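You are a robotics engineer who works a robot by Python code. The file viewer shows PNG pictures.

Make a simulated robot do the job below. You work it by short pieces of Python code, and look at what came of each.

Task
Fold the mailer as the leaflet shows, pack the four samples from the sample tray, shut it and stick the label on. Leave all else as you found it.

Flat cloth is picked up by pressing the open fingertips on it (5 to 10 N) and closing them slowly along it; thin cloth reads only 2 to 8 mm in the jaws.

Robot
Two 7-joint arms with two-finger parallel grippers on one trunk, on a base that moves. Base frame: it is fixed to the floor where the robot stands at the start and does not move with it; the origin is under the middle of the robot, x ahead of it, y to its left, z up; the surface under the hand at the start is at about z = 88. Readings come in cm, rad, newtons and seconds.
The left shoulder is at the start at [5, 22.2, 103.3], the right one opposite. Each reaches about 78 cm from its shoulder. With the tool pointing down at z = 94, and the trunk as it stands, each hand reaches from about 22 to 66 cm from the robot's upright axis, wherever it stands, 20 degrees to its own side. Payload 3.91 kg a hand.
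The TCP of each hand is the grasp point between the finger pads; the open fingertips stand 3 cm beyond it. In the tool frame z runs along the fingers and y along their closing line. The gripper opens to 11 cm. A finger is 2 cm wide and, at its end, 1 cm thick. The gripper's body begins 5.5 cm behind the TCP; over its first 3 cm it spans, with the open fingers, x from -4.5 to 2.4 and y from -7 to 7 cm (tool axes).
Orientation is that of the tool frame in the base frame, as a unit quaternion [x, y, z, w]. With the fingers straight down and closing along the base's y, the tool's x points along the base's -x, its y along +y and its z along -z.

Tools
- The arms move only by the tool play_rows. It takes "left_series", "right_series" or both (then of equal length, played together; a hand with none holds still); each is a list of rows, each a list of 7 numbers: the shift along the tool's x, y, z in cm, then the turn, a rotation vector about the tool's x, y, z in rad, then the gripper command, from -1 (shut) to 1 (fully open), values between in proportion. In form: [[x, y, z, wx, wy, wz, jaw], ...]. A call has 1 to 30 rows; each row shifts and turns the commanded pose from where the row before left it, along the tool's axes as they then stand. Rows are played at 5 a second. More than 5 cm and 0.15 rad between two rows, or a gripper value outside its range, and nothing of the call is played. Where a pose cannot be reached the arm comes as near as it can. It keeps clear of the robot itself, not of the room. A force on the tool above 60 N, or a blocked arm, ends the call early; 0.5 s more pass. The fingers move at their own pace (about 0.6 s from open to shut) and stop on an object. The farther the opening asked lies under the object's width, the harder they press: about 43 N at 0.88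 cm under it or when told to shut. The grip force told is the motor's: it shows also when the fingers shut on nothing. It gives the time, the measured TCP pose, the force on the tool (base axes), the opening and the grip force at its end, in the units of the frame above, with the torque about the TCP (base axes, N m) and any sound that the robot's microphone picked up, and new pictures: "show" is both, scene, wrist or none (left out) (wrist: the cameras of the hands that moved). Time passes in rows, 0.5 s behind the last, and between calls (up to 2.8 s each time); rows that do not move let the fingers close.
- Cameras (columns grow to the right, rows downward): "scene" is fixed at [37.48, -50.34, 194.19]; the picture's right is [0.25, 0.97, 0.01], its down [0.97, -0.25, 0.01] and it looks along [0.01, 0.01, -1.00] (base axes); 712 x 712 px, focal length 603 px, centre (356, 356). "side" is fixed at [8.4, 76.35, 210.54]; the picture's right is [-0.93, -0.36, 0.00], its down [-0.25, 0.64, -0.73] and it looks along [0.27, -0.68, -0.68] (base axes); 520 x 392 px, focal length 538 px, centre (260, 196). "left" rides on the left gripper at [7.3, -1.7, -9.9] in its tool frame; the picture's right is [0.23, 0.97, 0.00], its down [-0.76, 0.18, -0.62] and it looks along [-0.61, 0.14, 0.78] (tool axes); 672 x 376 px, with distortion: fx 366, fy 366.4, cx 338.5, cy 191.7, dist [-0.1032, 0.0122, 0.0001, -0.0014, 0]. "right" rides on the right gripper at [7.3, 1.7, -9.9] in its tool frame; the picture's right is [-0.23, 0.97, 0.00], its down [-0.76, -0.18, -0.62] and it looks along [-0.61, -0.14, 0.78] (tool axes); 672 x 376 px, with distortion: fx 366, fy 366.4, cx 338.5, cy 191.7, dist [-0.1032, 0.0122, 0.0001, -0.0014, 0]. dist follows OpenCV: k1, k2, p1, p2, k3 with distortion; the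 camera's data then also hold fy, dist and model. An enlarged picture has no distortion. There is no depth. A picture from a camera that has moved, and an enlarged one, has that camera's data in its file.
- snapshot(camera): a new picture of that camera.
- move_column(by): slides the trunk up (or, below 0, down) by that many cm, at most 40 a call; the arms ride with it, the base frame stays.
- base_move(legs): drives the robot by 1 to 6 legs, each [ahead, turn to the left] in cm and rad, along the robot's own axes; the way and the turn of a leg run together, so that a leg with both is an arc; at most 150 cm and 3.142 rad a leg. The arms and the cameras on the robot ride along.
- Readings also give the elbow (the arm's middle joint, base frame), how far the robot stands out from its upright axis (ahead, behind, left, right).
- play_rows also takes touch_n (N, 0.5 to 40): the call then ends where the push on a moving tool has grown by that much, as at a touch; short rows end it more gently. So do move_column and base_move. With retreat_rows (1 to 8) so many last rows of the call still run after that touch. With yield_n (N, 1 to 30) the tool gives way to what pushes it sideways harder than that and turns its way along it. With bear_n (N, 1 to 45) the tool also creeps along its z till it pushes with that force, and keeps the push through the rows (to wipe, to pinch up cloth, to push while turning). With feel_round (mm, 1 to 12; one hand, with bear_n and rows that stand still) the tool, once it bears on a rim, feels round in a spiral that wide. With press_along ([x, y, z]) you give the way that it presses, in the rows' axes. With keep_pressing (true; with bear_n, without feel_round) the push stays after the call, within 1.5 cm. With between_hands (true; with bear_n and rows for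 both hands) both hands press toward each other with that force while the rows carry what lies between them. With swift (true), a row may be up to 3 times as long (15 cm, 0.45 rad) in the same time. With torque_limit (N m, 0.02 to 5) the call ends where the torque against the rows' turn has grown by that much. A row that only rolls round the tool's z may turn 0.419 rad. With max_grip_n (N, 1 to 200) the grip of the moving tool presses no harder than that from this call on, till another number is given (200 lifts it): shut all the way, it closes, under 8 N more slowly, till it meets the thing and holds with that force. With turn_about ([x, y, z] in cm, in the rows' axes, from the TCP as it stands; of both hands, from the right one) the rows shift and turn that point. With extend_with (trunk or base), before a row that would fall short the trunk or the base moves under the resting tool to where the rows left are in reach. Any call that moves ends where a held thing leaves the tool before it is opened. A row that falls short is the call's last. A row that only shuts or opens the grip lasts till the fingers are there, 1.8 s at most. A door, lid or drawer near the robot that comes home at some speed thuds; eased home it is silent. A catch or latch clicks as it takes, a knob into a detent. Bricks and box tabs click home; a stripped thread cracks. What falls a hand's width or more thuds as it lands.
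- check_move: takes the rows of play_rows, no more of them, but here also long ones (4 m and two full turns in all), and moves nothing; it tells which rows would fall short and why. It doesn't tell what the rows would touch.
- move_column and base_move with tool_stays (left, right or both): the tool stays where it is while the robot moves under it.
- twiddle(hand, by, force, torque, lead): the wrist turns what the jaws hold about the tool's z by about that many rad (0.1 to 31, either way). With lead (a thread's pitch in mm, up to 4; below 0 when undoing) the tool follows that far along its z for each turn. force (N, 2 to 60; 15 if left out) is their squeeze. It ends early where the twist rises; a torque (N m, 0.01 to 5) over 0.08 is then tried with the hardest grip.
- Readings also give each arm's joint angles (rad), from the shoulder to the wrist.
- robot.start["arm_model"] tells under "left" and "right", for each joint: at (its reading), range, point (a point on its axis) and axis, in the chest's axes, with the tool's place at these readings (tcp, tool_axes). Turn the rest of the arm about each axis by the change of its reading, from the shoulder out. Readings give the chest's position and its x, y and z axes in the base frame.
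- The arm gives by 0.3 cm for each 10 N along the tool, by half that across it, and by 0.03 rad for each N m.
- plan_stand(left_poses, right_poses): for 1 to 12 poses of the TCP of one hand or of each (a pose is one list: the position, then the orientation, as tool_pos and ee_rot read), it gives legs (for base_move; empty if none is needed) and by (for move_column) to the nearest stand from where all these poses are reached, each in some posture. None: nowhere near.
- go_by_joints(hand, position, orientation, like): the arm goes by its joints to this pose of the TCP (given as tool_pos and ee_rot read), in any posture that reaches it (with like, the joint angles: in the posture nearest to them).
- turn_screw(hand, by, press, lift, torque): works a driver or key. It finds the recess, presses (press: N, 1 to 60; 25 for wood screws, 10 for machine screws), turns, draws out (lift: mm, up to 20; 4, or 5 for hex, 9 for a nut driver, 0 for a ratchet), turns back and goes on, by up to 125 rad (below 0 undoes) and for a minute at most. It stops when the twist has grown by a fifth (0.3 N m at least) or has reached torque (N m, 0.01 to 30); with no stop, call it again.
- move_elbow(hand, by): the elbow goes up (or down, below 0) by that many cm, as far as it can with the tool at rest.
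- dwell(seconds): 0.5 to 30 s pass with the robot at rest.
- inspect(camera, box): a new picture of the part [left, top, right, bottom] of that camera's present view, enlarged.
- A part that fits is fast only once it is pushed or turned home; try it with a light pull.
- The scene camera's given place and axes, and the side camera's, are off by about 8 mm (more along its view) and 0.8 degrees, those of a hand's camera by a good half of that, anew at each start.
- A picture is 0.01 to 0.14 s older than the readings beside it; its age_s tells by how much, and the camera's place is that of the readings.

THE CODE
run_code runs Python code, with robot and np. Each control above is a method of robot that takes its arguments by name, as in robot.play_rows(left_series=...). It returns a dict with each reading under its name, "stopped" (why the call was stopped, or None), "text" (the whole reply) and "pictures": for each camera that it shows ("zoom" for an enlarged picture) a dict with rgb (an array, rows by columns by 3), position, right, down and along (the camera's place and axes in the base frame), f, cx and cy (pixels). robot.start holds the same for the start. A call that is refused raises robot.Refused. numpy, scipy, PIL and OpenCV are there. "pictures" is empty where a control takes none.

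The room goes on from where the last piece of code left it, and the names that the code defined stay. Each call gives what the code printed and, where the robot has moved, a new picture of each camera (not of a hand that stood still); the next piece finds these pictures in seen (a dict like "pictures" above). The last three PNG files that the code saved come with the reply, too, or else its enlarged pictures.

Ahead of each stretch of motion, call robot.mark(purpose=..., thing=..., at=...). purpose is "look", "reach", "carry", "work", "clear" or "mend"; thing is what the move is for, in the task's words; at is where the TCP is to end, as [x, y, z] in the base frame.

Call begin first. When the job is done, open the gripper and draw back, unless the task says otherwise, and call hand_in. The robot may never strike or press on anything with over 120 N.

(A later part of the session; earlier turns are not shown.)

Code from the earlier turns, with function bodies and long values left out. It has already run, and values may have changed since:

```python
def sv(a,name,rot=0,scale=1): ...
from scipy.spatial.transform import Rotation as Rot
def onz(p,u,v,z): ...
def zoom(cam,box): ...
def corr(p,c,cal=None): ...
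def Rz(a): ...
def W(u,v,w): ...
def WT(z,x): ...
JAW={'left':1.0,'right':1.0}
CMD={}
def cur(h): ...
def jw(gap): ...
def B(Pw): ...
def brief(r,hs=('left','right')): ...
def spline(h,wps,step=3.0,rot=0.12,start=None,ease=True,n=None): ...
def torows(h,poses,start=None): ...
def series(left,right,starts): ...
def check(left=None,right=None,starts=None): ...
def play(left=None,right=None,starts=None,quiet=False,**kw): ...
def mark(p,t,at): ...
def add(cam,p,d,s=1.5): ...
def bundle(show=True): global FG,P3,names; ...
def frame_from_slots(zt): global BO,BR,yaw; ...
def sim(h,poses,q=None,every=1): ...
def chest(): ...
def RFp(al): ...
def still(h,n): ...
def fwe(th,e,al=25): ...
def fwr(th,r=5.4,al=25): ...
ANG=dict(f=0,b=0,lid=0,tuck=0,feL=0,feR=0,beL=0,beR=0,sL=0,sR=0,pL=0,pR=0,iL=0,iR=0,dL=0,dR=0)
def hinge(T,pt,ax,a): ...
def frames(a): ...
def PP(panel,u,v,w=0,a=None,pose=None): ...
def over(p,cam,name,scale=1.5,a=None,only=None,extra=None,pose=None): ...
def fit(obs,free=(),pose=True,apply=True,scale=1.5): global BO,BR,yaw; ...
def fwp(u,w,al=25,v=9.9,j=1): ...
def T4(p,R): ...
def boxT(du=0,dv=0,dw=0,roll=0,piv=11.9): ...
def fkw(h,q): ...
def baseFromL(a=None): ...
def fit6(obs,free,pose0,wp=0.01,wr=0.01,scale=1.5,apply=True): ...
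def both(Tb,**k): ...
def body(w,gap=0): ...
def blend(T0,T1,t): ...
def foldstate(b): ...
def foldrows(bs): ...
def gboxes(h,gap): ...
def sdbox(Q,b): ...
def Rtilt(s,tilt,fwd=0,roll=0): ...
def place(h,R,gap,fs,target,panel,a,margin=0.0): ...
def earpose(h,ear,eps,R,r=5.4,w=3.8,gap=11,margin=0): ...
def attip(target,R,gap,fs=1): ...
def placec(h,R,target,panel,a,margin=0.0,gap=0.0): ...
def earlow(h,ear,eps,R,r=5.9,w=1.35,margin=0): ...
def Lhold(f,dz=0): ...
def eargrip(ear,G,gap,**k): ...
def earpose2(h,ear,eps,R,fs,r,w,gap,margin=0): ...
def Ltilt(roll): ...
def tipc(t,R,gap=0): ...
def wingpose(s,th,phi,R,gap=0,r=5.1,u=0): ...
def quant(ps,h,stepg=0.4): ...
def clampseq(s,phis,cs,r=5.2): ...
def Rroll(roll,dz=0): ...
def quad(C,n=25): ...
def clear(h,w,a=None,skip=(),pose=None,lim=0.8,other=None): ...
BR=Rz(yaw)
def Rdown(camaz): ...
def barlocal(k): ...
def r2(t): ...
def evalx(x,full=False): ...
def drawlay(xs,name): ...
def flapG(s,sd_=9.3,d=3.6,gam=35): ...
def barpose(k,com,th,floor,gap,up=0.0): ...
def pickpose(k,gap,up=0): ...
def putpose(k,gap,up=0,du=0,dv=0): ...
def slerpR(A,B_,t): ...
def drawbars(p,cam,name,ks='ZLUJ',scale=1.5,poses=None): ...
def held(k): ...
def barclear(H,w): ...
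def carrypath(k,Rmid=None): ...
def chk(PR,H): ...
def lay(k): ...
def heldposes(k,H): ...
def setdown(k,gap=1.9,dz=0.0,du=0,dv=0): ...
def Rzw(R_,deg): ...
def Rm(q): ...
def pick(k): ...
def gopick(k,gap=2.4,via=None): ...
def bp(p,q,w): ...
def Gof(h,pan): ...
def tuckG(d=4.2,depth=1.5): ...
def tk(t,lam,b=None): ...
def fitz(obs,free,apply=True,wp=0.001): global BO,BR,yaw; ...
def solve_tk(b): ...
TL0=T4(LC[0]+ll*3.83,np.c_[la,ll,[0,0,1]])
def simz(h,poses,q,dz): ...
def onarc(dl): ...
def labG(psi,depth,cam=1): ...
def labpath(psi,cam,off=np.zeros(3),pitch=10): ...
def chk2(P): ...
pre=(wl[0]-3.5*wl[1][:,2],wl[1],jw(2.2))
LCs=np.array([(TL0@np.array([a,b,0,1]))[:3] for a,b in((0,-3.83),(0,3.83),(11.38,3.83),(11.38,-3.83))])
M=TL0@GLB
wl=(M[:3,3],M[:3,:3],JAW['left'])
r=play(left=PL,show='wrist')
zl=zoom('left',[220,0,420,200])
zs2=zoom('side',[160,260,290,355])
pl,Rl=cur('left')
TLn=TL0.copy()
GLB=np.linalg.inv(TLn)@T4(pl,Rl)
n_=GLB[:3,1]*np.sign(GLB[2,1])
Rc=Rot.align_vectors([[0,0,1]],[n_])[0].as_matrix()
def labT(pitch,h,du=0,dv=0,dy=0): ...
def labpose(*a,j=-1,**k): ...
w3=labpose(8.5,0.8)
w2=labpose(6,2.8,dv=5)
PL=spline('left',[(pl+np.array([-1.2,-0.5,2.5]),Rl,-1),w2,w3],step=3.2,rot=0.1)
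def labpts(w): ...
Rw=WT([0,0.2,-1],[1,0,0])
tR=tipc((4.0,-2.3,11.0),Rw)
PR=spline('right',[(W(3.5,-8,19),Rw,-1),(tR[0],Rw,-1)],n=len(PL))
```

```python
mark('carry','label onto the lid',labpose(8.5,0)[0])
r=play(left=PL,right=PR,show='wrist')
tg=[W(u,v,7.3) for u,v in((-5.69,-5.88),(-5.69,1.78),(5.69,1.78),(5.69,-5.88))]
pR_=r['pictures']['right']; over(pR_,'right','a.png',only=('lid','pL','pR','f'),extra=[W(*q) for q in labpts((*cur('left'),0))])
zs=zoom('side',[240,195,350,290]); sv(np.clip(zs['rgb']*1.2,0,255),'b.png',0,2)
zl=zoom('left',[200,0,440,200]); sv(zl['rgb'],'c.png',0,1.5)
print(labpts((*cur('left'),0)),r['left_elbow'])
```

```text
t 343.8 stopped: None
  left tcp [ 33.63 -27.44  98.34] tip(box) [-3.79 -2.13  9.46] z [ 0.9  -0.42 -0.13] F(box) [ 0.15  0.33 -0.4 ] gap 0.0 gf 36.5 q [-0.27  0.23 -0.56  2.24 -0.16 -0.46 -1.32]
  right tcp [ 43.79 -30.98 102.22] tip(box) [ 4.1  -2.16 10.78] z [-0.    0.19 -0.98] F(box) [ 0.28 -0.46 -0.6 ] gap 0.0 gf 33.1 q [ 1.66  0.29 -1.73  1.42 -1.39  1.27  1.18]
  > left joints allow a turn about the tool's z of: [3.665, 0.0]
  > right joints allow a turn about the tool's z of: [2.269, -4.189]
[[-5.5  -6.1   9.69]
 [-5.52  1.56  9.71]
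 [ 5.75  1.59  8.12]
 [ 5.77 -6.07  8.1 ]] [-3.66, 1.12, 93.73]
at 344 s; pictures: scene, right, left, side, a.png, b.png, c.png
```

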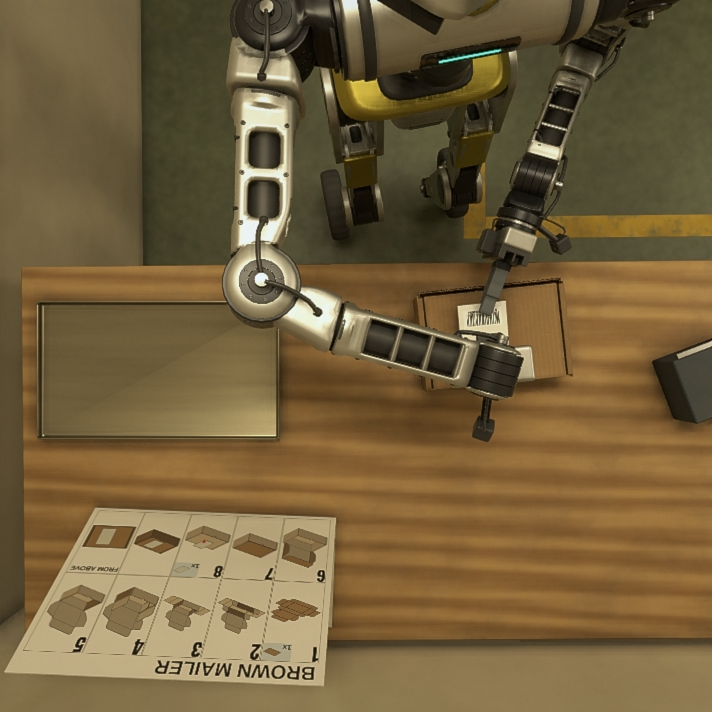

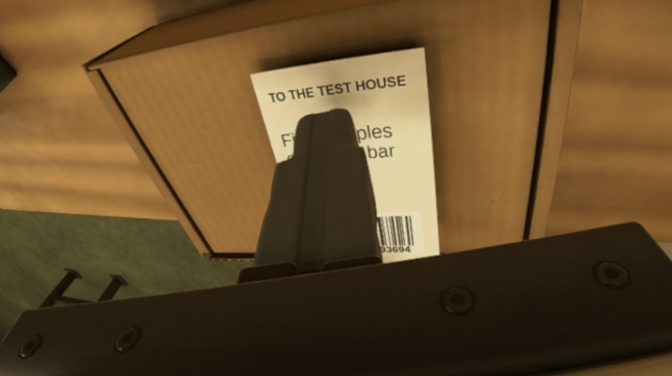

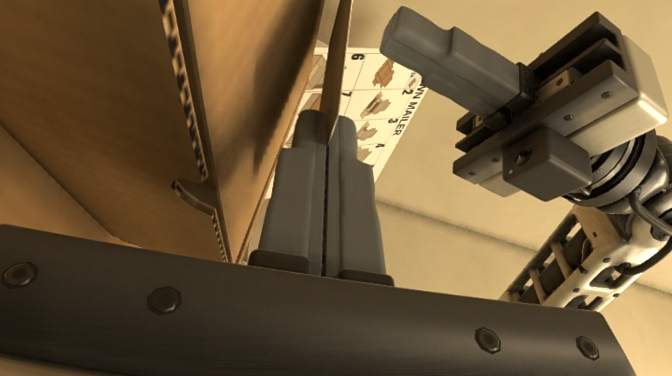

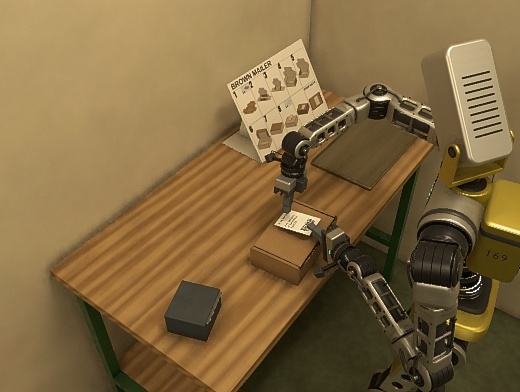

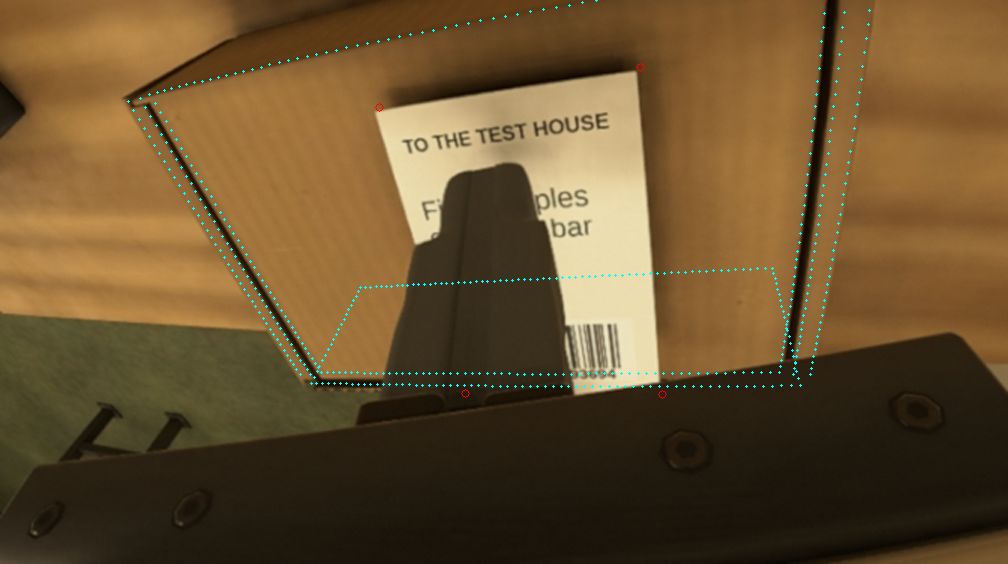

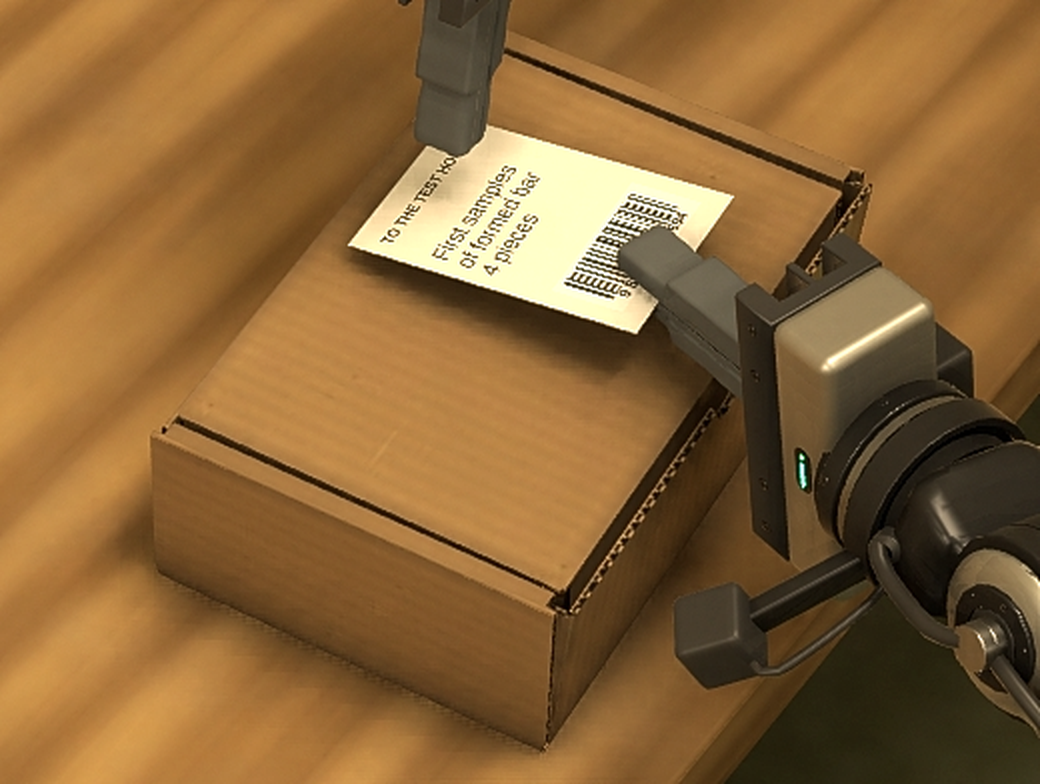

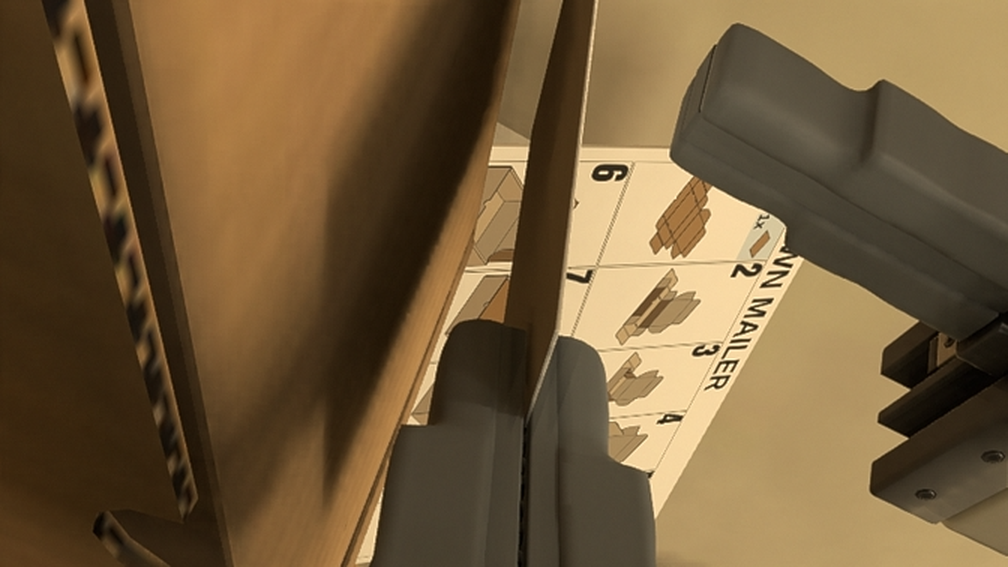

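```python
import inspect as _insp
print(cur('left')); print(cur('right'))
print(CMD, JAW)
a=zoom('side',[240,195,350,290]); b=zoom('scene',[400,250,600,420])
```

```text
(array([ 33.63, -27.44,  98.34]), array([[ 0.56,  0.14,  0.82],
       [ 0.83, -0.02, -0.56],
       [-0.06,  0.99, -0.13]]))
(array([ 43.79, -30.98, 102.22]), array([[ 0.99, -0.15,  0.03],
       [-0.16, -0.97,  0.19],
       [-0.  , -0.19, -0.98]]))
{'left': (array([ 33.62, -27.21,  98.48]), array([[ 0.56,  0.15,  0.82],
       [ 0.83, -0.02, -0.56],
       [-0.06,  0.99, -0.13]])), 'right': (array([ 43.67, -31.07, 102.25]), array([[ 0.99, -0.16,  0.03],
       [-0.16, -0.97,  0.19],
       [ 0.  , -0.2 , -0.98]]))} {'left': -1.0, 'right': -1.0}
at 344 s; pictures: 435_zoom.png, 436_zoom.png
```

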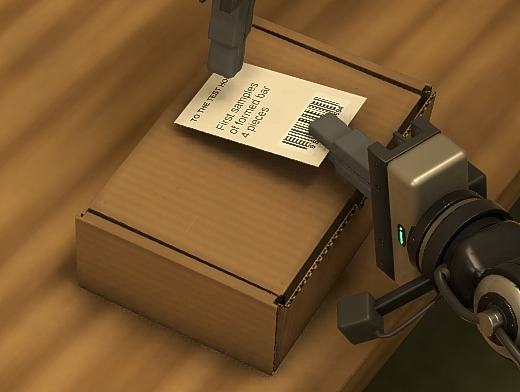

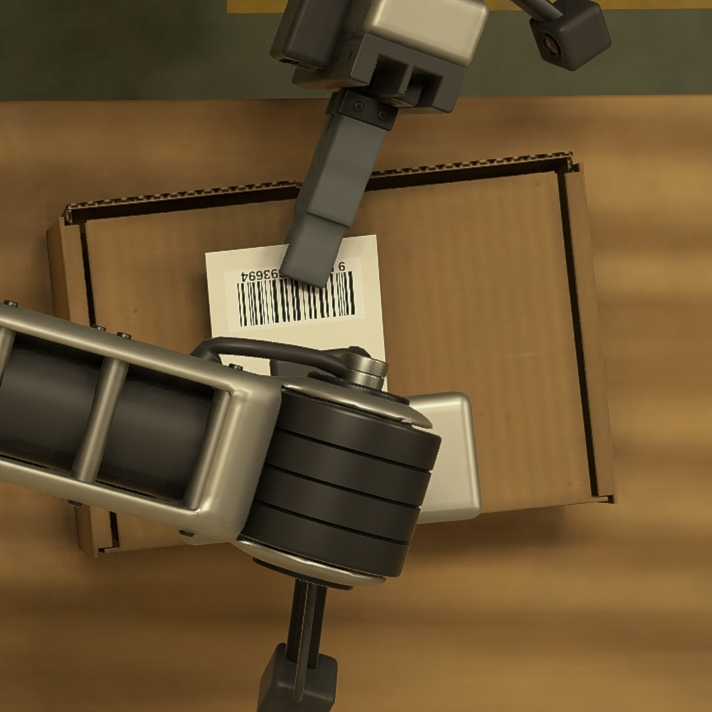

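```python
p=robot.snapshot(camera='scene')['pictures']['scene']
sv(p['rgb'],'scene_now.png',0,1)
print(labpts((*cur('left'),0)))
print(labpts((*CMD['left'],0)))
w=labpose(8.5,0.08); print(w, labpts(w))
print(clear('left',w,ANG,skip=('label',)))
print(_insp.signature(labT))
print(B(np.array([63.5,-61.5,88.3])))
z=zoom('scene',[270,440,430,600])
```

```text
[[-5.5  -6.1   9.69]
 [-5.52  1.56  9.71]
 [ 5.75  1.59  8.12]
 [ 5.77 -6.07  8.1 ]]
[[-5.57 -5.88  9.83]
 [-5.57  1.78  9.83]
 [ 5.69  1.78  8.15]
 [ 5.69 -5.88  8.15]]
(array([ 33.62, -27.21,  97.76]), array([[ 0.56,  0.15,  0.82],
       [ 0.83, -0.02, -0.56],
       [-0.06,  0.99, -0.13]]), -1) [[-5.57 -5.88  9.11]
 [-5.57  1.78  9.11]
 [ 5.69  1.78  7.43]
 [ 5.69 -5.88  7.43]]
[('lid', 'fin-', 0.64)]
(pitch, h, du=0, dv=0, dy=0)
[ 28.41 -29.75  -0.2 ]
at 344 s; pictures: scene_now.png
```

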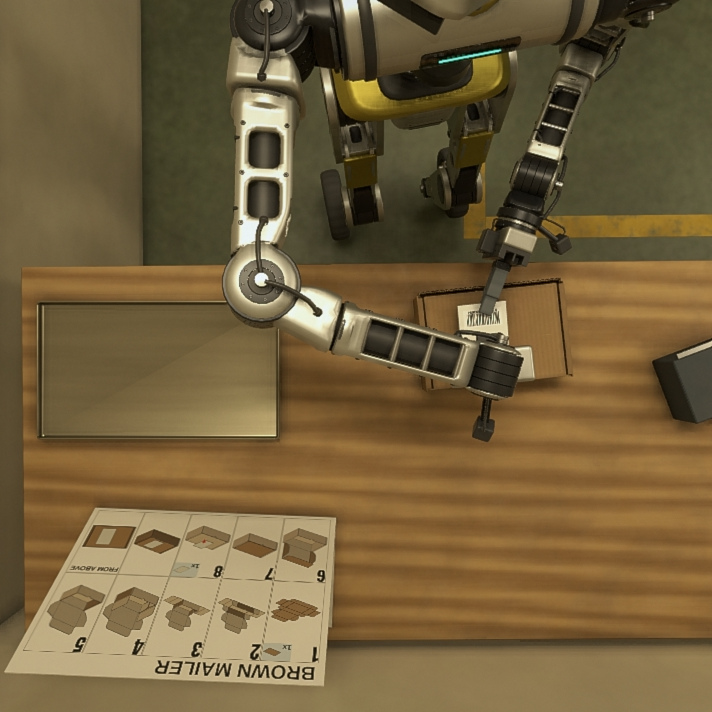

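```python
z=zoom('scene',[60,490,180,590])
sv(z['rgb'],'leaf_last.png',2,1.3)
z=zoom('scene',[0,490,345,700])
sv(z['rgb'],'leaf_all.png',2,1.5)
```

```text
at 344 s; pictures: leaf_last.png, leaf_all.png
```

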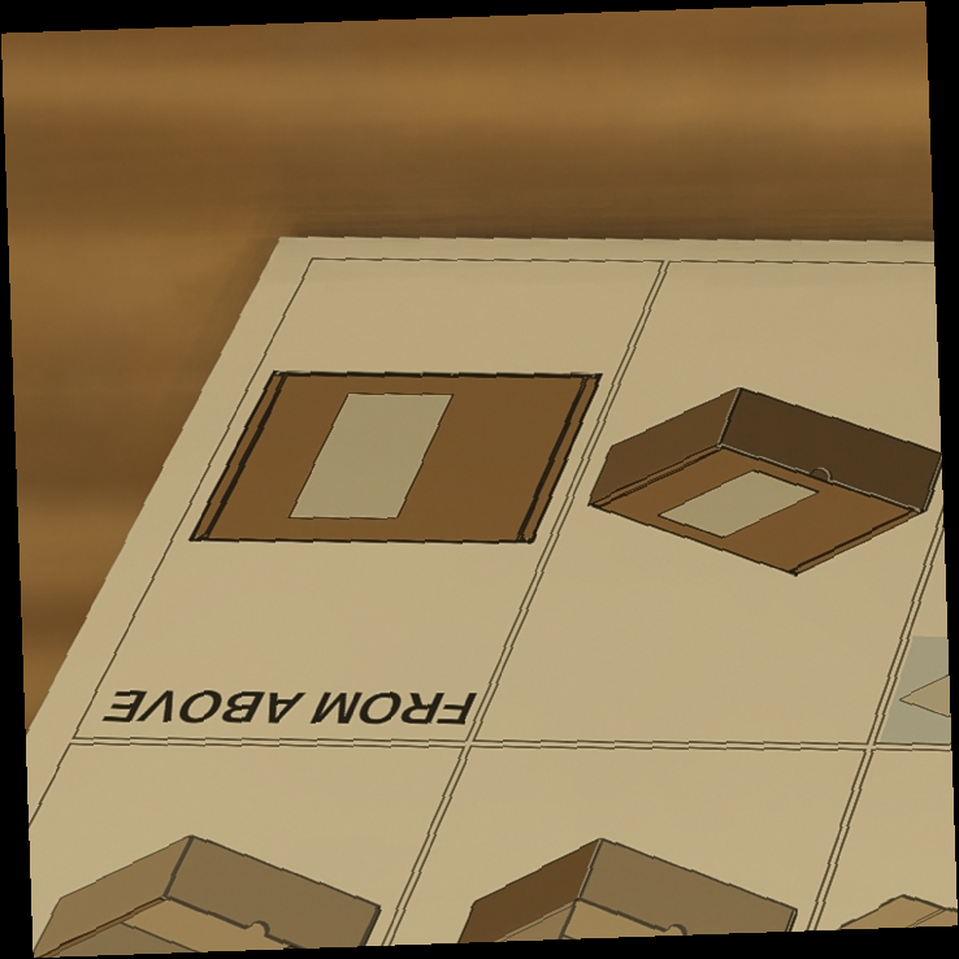

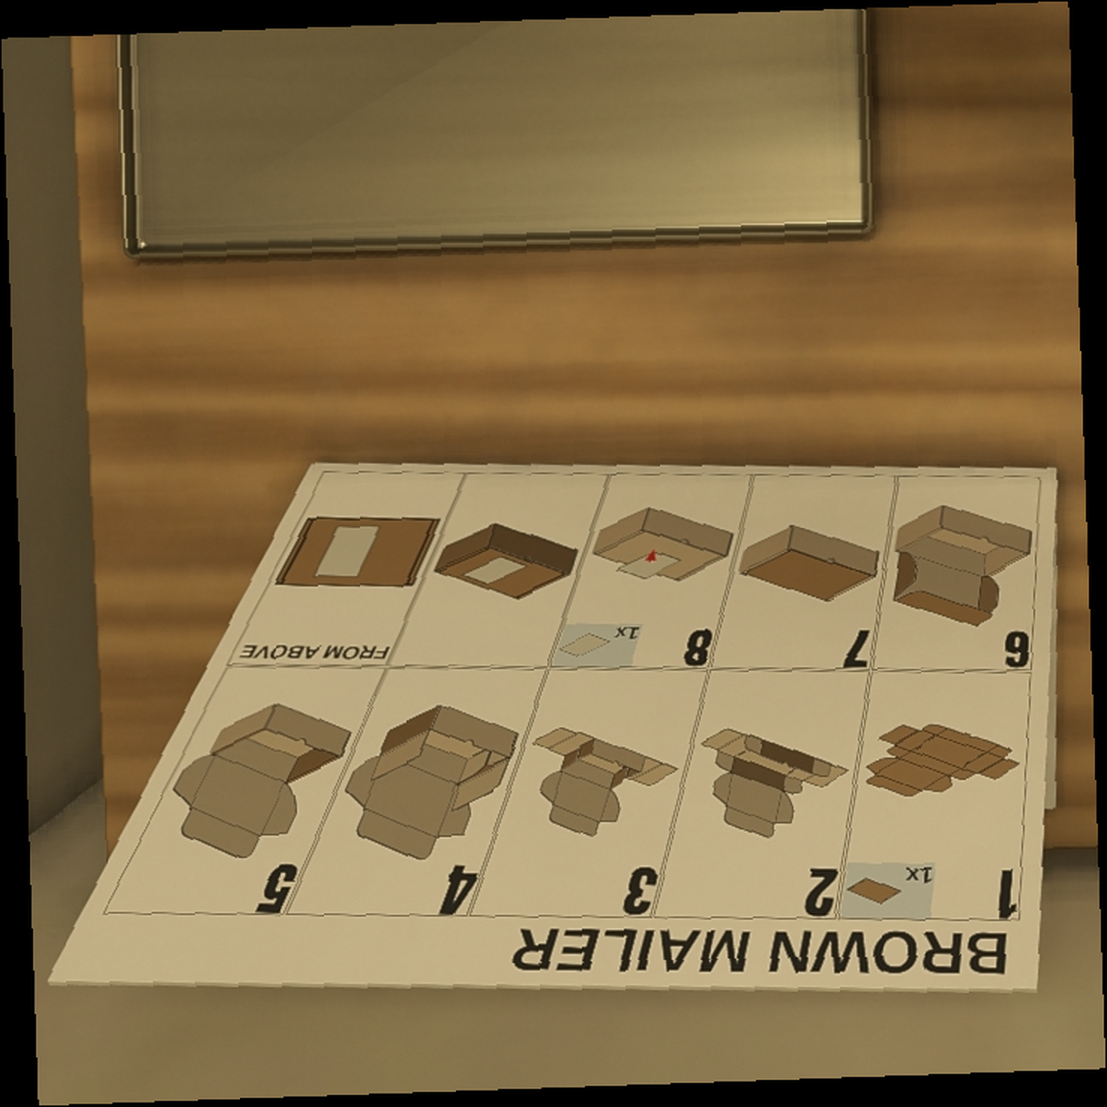

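```python
wl=labpose(8.5,0.06)
wr=tipc((4.2,-2.1,8.5),Rw,0)
print(clear('right',wr,ANG,skip=('label',),other=None))
mark('carry','label',wl[0])
L=spline('left',[wl],n=6); R_=spline('right',[wr],n=6)
r=play(left=L,right=R_,touch_n=5)
print(labpts((*cur('left'),0)))
a=zoom('side',[240,195,350,290]); b=zoom('scene',[400,250,600,420])
```

```text
[]
t 345.5 stopped: None
  left tcp [ 33.67 -26.96  97.63] tip(box) [-3.83 -1.65  8.73] z [ 0.9  -0.42 -0.13] F(box) [ 0.41 -0.64  0.  ] gap 0.0 gf 36.7 q [-0.27  0.24 -0.55  2.23 -0.15 -0.44 -1.31]
  right tcp [ 43.88 -30.95  99.95] tip(box) [ 4.21 -2.1   8.51] z [ 0.    0.2  -0.98] F(box) [-0.61  0.    0.1 ] gap 0.0 gf 33.3 q [ 1.61  0.28 -1.75  1.41 -1.43  1.22  1.18]
  > left joints allow a turn about the tool's z of: [3.665, -0.175]
  > right joints allow a turn about the tool's z of: [2.269, -4.189]
[[-5.53 -5.62  8.97]
 [-5.56  2.04  8.99]
 [ 5.69  2.1   7.31]
 [ 5.73 -5.56  7.29]]
at 345 s; pictures: scene, right, left, side, 442_zoom.png, 443_zoom.png
```

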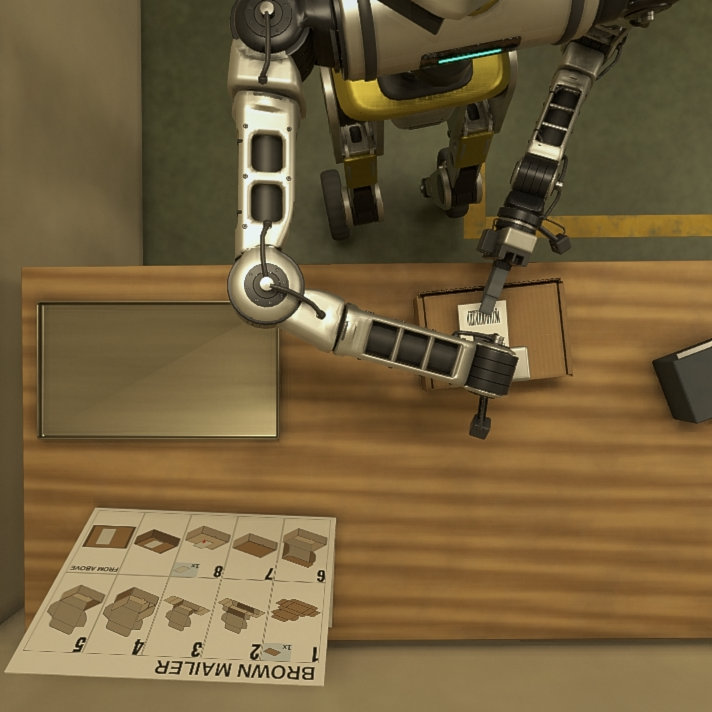

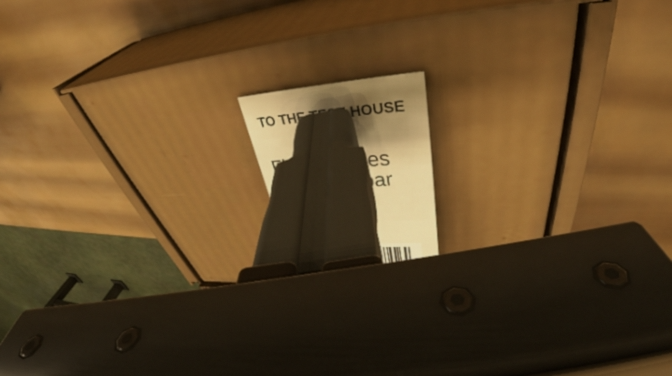

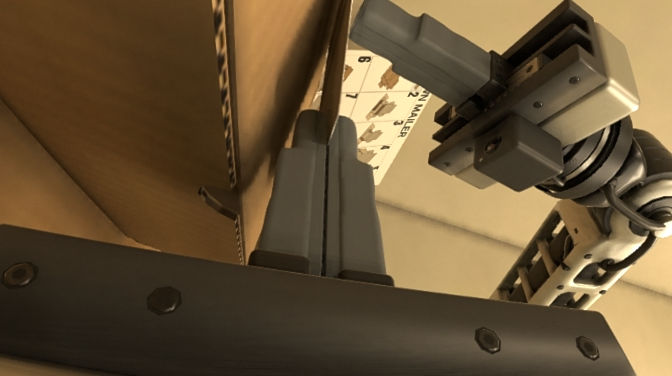

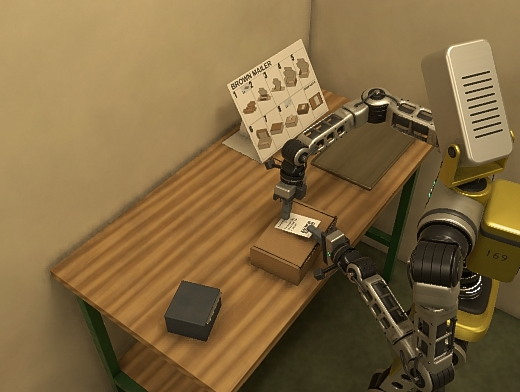

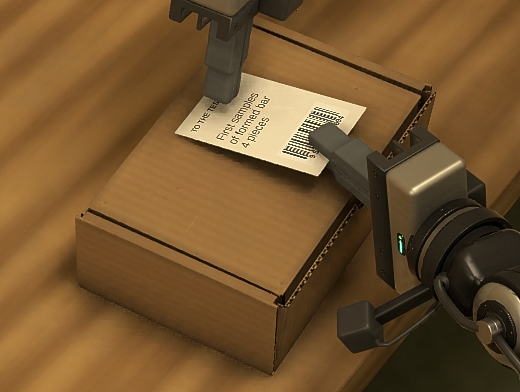

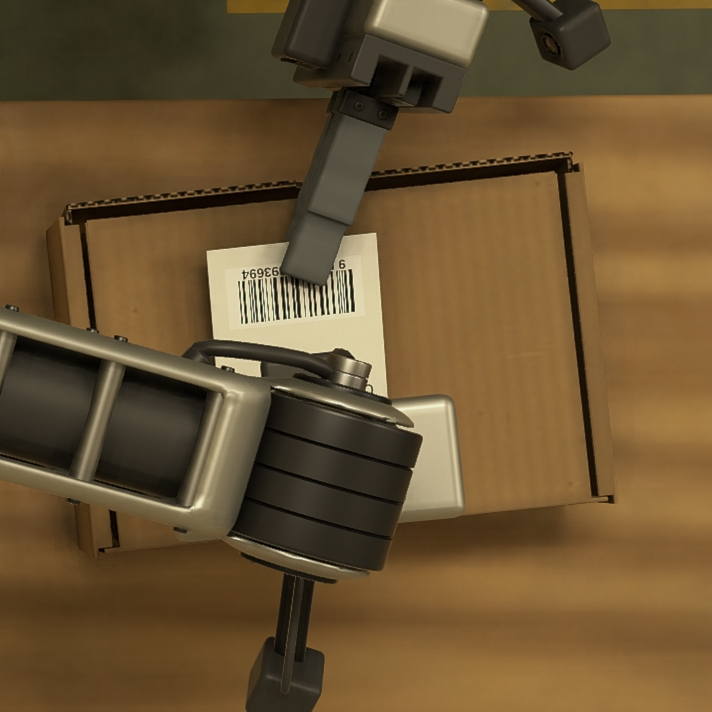

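```python
zl=zoom('left',[230,0,400,190])
zr=zoom('right',[200,40,480,200])
zs=zoom('scene',[440,285,530,345])
sv(zl['rgb'],'zl.png',0,1.5); sv(zr['rgb'],'zr.png',0,1.5); sv(zs['rgb'],'zs.png',0,1.2)
```

```text
at 345 s; pictures: zl.png, zr.png, zs.png
```

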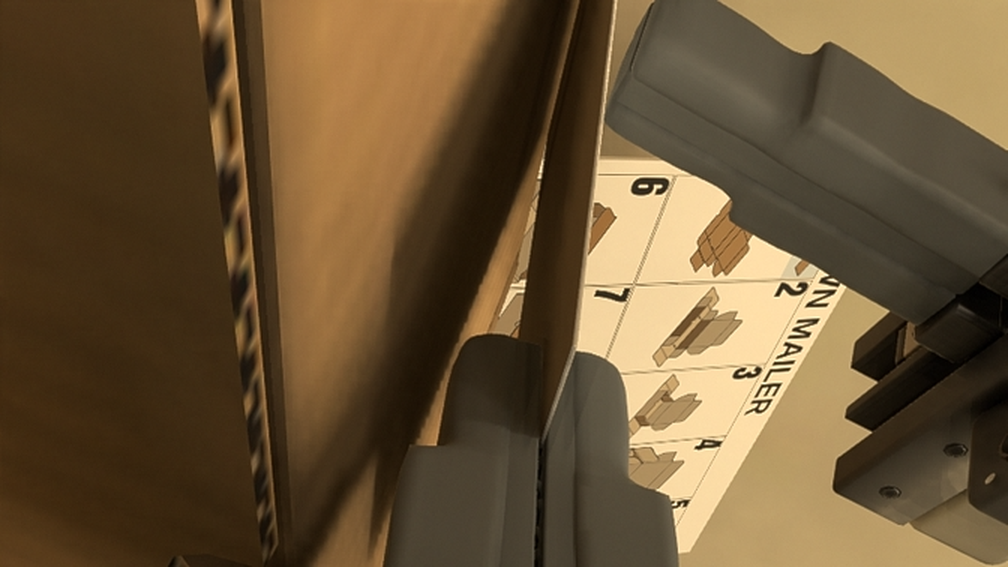

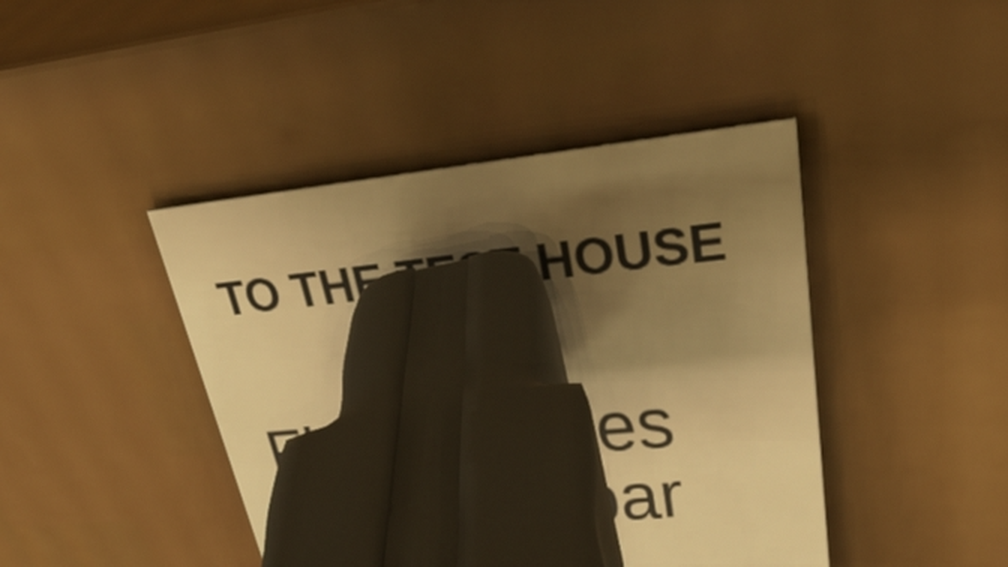

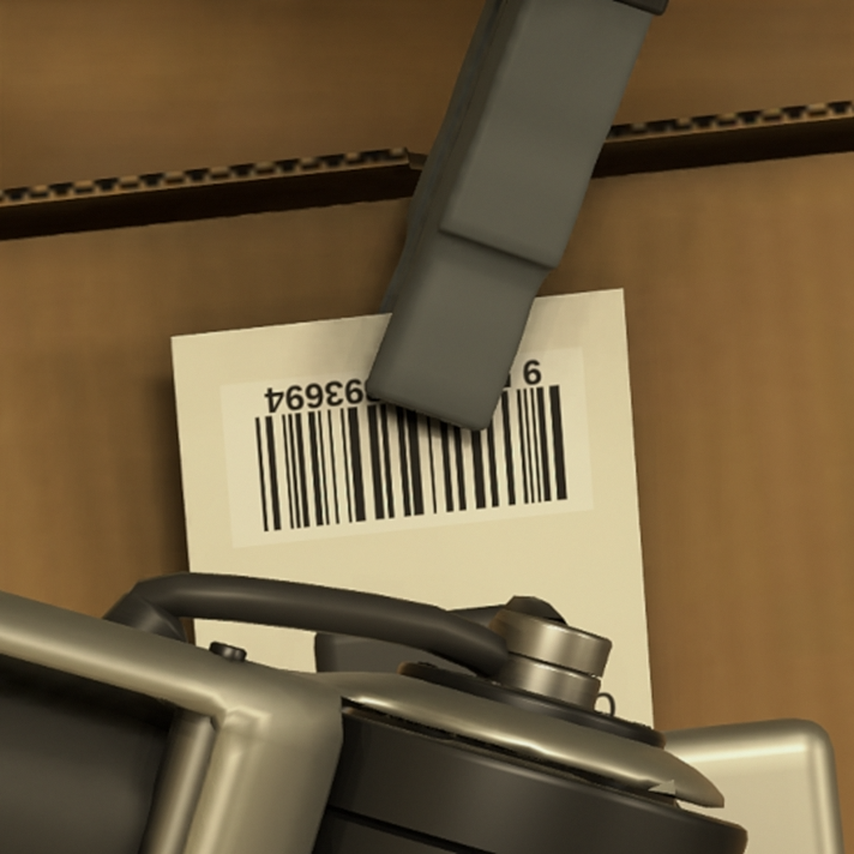

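```python
cs=corr(zs,'scene'); cr=corr(zr,'right')
for q in ((171,337),(623,289)): print('near',B(onz(cs,q[0]/1.2,q[1]/1.2,88.5+9.0)))
for q in ((147,211),(796,117)): print('far',B(onz(cr,q[0]/1.5,q[1]/1.5,88.5+7.4)))
zz=zoom('scene',[400,250,600,420]); c2=corr(zz,'scene')
for q in ((86,221),(556,171),(594,497),(119,546)): print('lid',B(onz(c2,q[0],q[1],88.5+7.25)))
sr=seen['right']; cr2=corr(sr,'right')
for q in ((55,89),(616,1)): print('backcorner',B(onz(cr2,q[0],q[1],88.5+7.3)))
```

```text
near [-5.46 -5.75  9.  ]
near [-5.49  1.87  9.  ]
far [5.49 1.98 7.4 ]
far [ 5.57 -5.79  7.4 ]
lid [ -7.51 -10.78   7.25]
lid [-7.57 10.73  7.25]
lid [ 7.38 10.93  7.25]
lid [  7.4  -10.8    7.25]
backcorner [ 7.47 11.99  7.3 ]
backcorner [  7.21 -11.98   7.3 ]
at 345 s; pictures: 448_zoom.png
```

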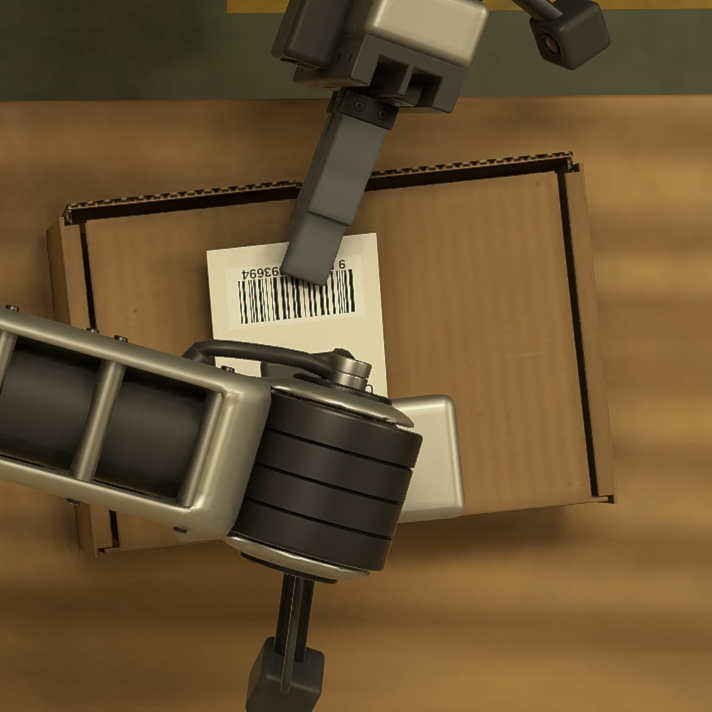

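```python
p,Rr=cur('right')
tg=(p+np.array([0,0,-1.25]),Rr,-1)
mark('work','label',p+np.array([0,0,-0.9]))
r=play(right=spline('right',[tg],n=7,ease=False),touch_n=2.5)
brief(r,['left'])
zl=zoom('left',[230,0,400,190]); zr=zoom('right',[200,40,480,200])
```

```text
t 347.2 stopped: stopped in row 6 (right hand): the force on the tool changed by as much as was asked; the commanded pose now lies on the row's line, as far along as the tool got
  right tcp [ 43.93 -31.18  99.13] tip(box) [ 4.29 -2.33  7.69] z [ 0.    0.2  -0.98] F(box) [-0.41  0.64  2.1 ] gap 0.0 gf 33.1 q [ 1.6   0.28 -1.76  1.41 -1.44  1.21  1.18]
  > right joints allow a turn about the tool's z of: [2.269, -4.189]
  > stopped in row 6 (right hand): the force on the tool changed by as much as was asked; the commanded pose now lies on the row's line, as far along as the tool got
t 347.2 stopped: stopped in row 6 (right hand): the force on the tool changed by as much as was asked; the commanded pose now lies on the row's line, as far along as the tool got
  left tcp [ 33.66 -26.92  97.61] tip(box) [-3.86 -1.62  8.68] z [ 0.89 -0.43 -0.14] F(box) [0.2  0.64 0.  ] gap 0.0 gf 36.9 q [-0.27  0.25 -0.55  2.23 -0.14 -0.45 -1.31]
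  > right joints allow a turn about the tool's z of: [2.269, -4.189]
  > stopped in row 6 (right hand): the force on the tool changed by as much as was asked; the commanded pose now lies on the row's line, as far along as the tool got
at 347 s; pictures: scene, right, side, 450_zoom.png, 451_zoom.png
```

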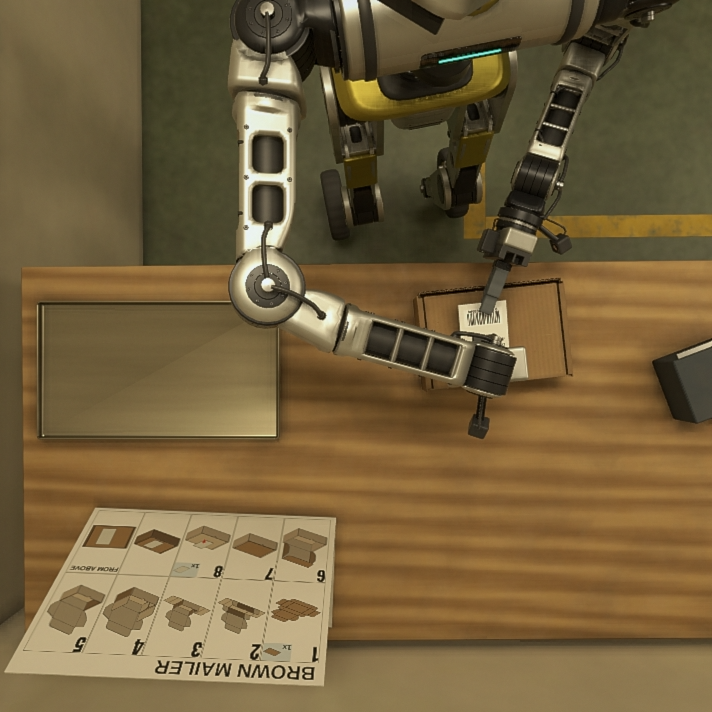

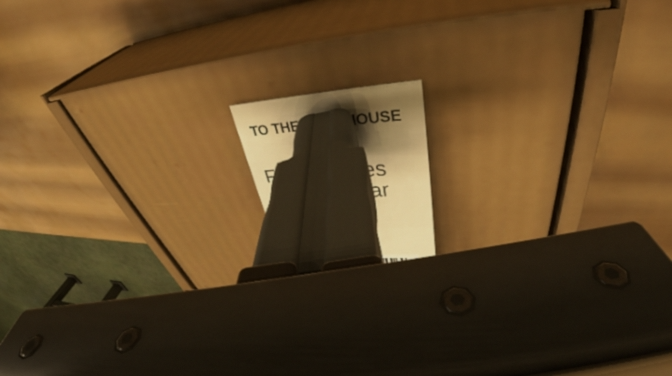

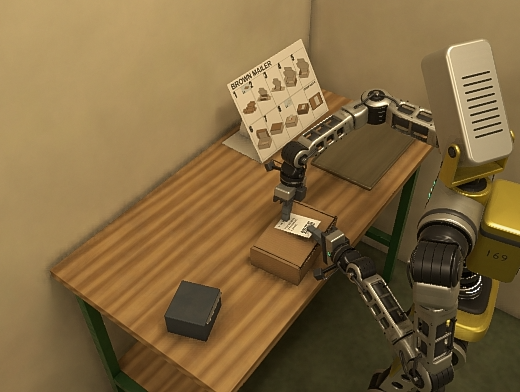

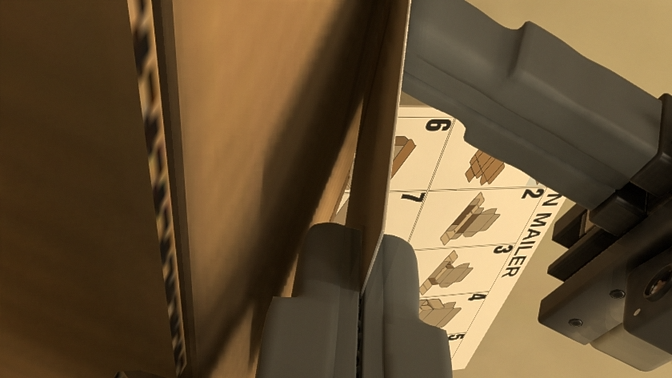

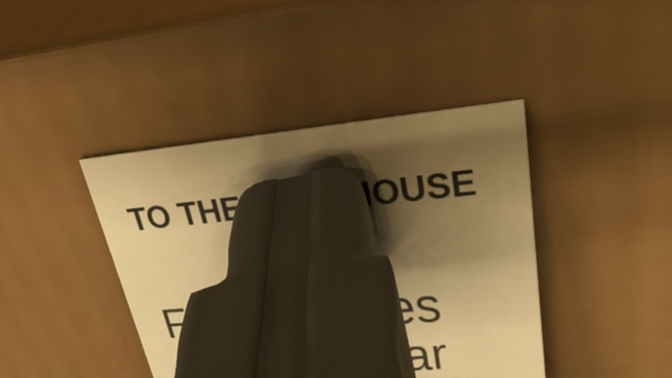

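```python
p,Rl_=cur('left')
j=jw(0.7)
up=np.array([0,0,0.3])
L=[(p+up*0.3,Rl_,j),(p+up*0.7,Rl_,j),(p+up,Rl_,j)]
end=(p+up-6.0*Rl_[:,2],Rl_,j)
JAW['left']=j
L+=spline('left',[end],start=(p+up,Rl_),n=9)
check(left=L)
mark('clear','label',end[0])
r=play(left=L)
brief(r,['right'])
a=zoom('side',[240,195,350,290]); b=zoom('scene',[400,250,600,420])
```

```text
12 rows; every row is in reach
t 350.3 stopped: None
  left tcp [ 28.65 -23.68  98.75] tip(box) [-9.32  0.78  9.83] z [ 0.89 -0.42 -0.14] F(box) [0.99 0.16 0.6 ] gap 0.82 gf 0.0 q [-0.48  0.35 -0.5   2.4  -0.18 -0.4  -1.29]
  > left joints allow a turn about the tool's z of: [3.491, 0.0]
t 350.3 stopped: None
  right tcp [ 43.94 -31.18  99.09] tip(box) [ 4.3  -2.32  7.65] z [ 0.    0.2  -0.98] F(box) [ 0.04 -0.9  -1.2 ] gap 0.0 gf 33.4 q [ 1.6   0.28 -1.76  1.41 -1.44  1.21  1.18]
  > left joints allow a turn about the tool's z of: [3.491, 0.0]
at 350 s; pictures: scene, left, side, 455_zoom.png, 456_zoom.png
```

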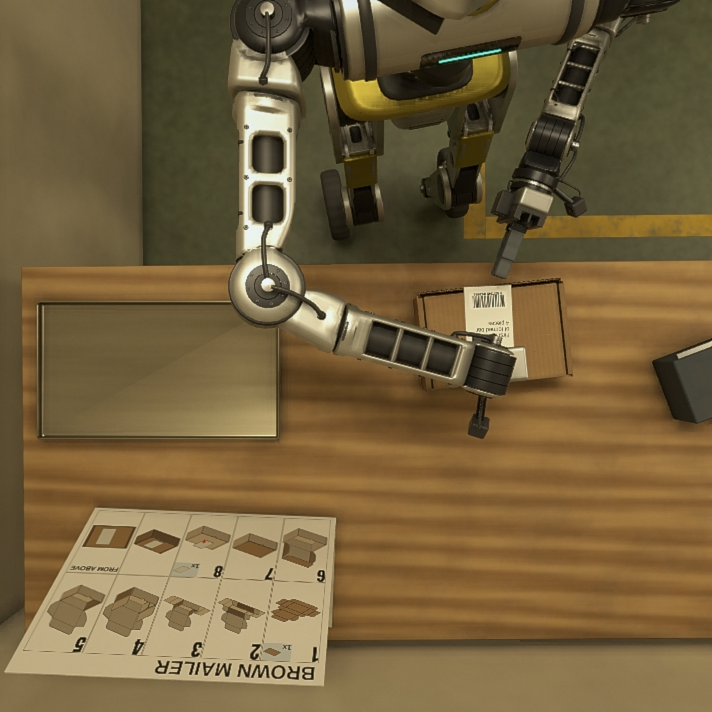

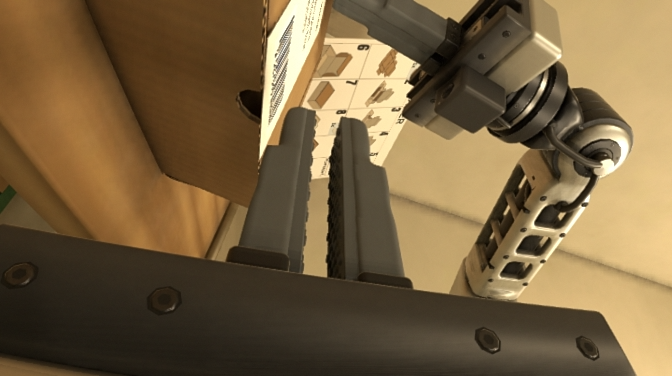

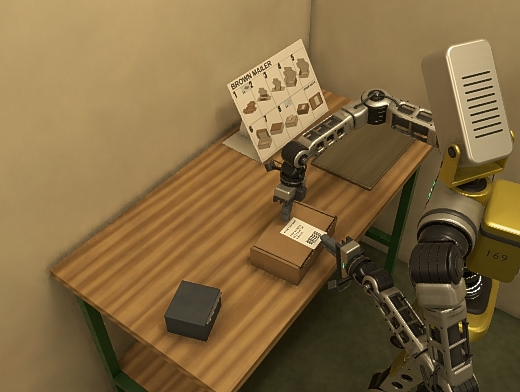

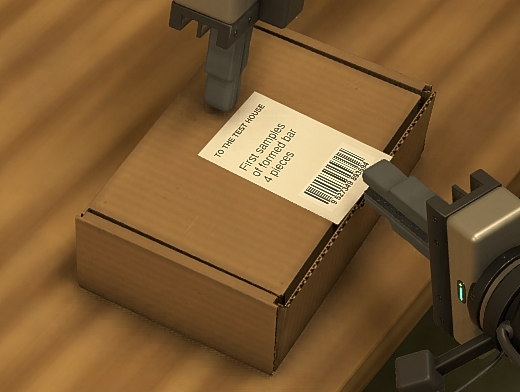

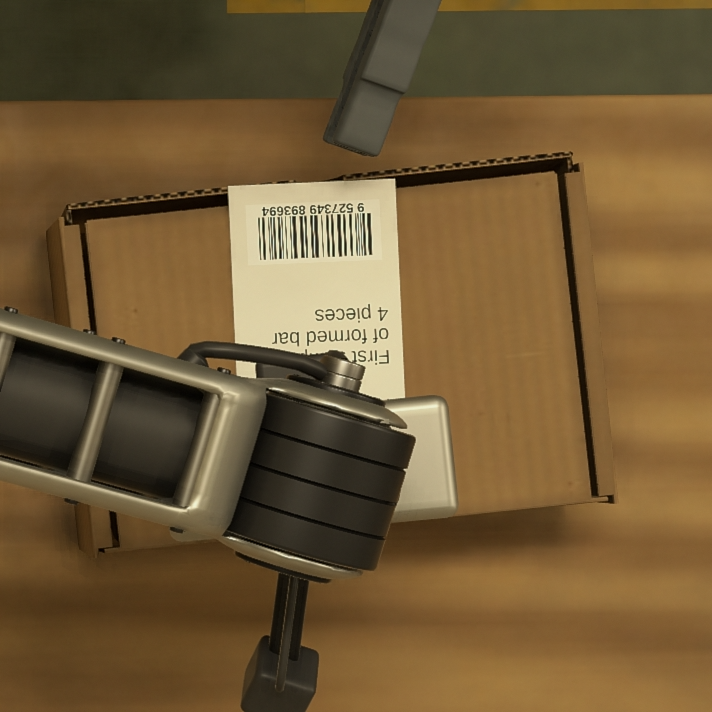

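```python
zs=zoom('scene',[445,270,535,350]); sv(zs['rgb'],'zs.png',0,1.2)
zl=zoom('left',[200,0,360,190]); sv(zl['rgb'],'zl.png',0,1.8)
zr=robot.snapshot(camera='right')['pictures']['right']; sv(zr['rgb'],'zr.png',0,1.8)
```

```text
at 350 s; pictures: zs.png, zl.png, zr.png
```

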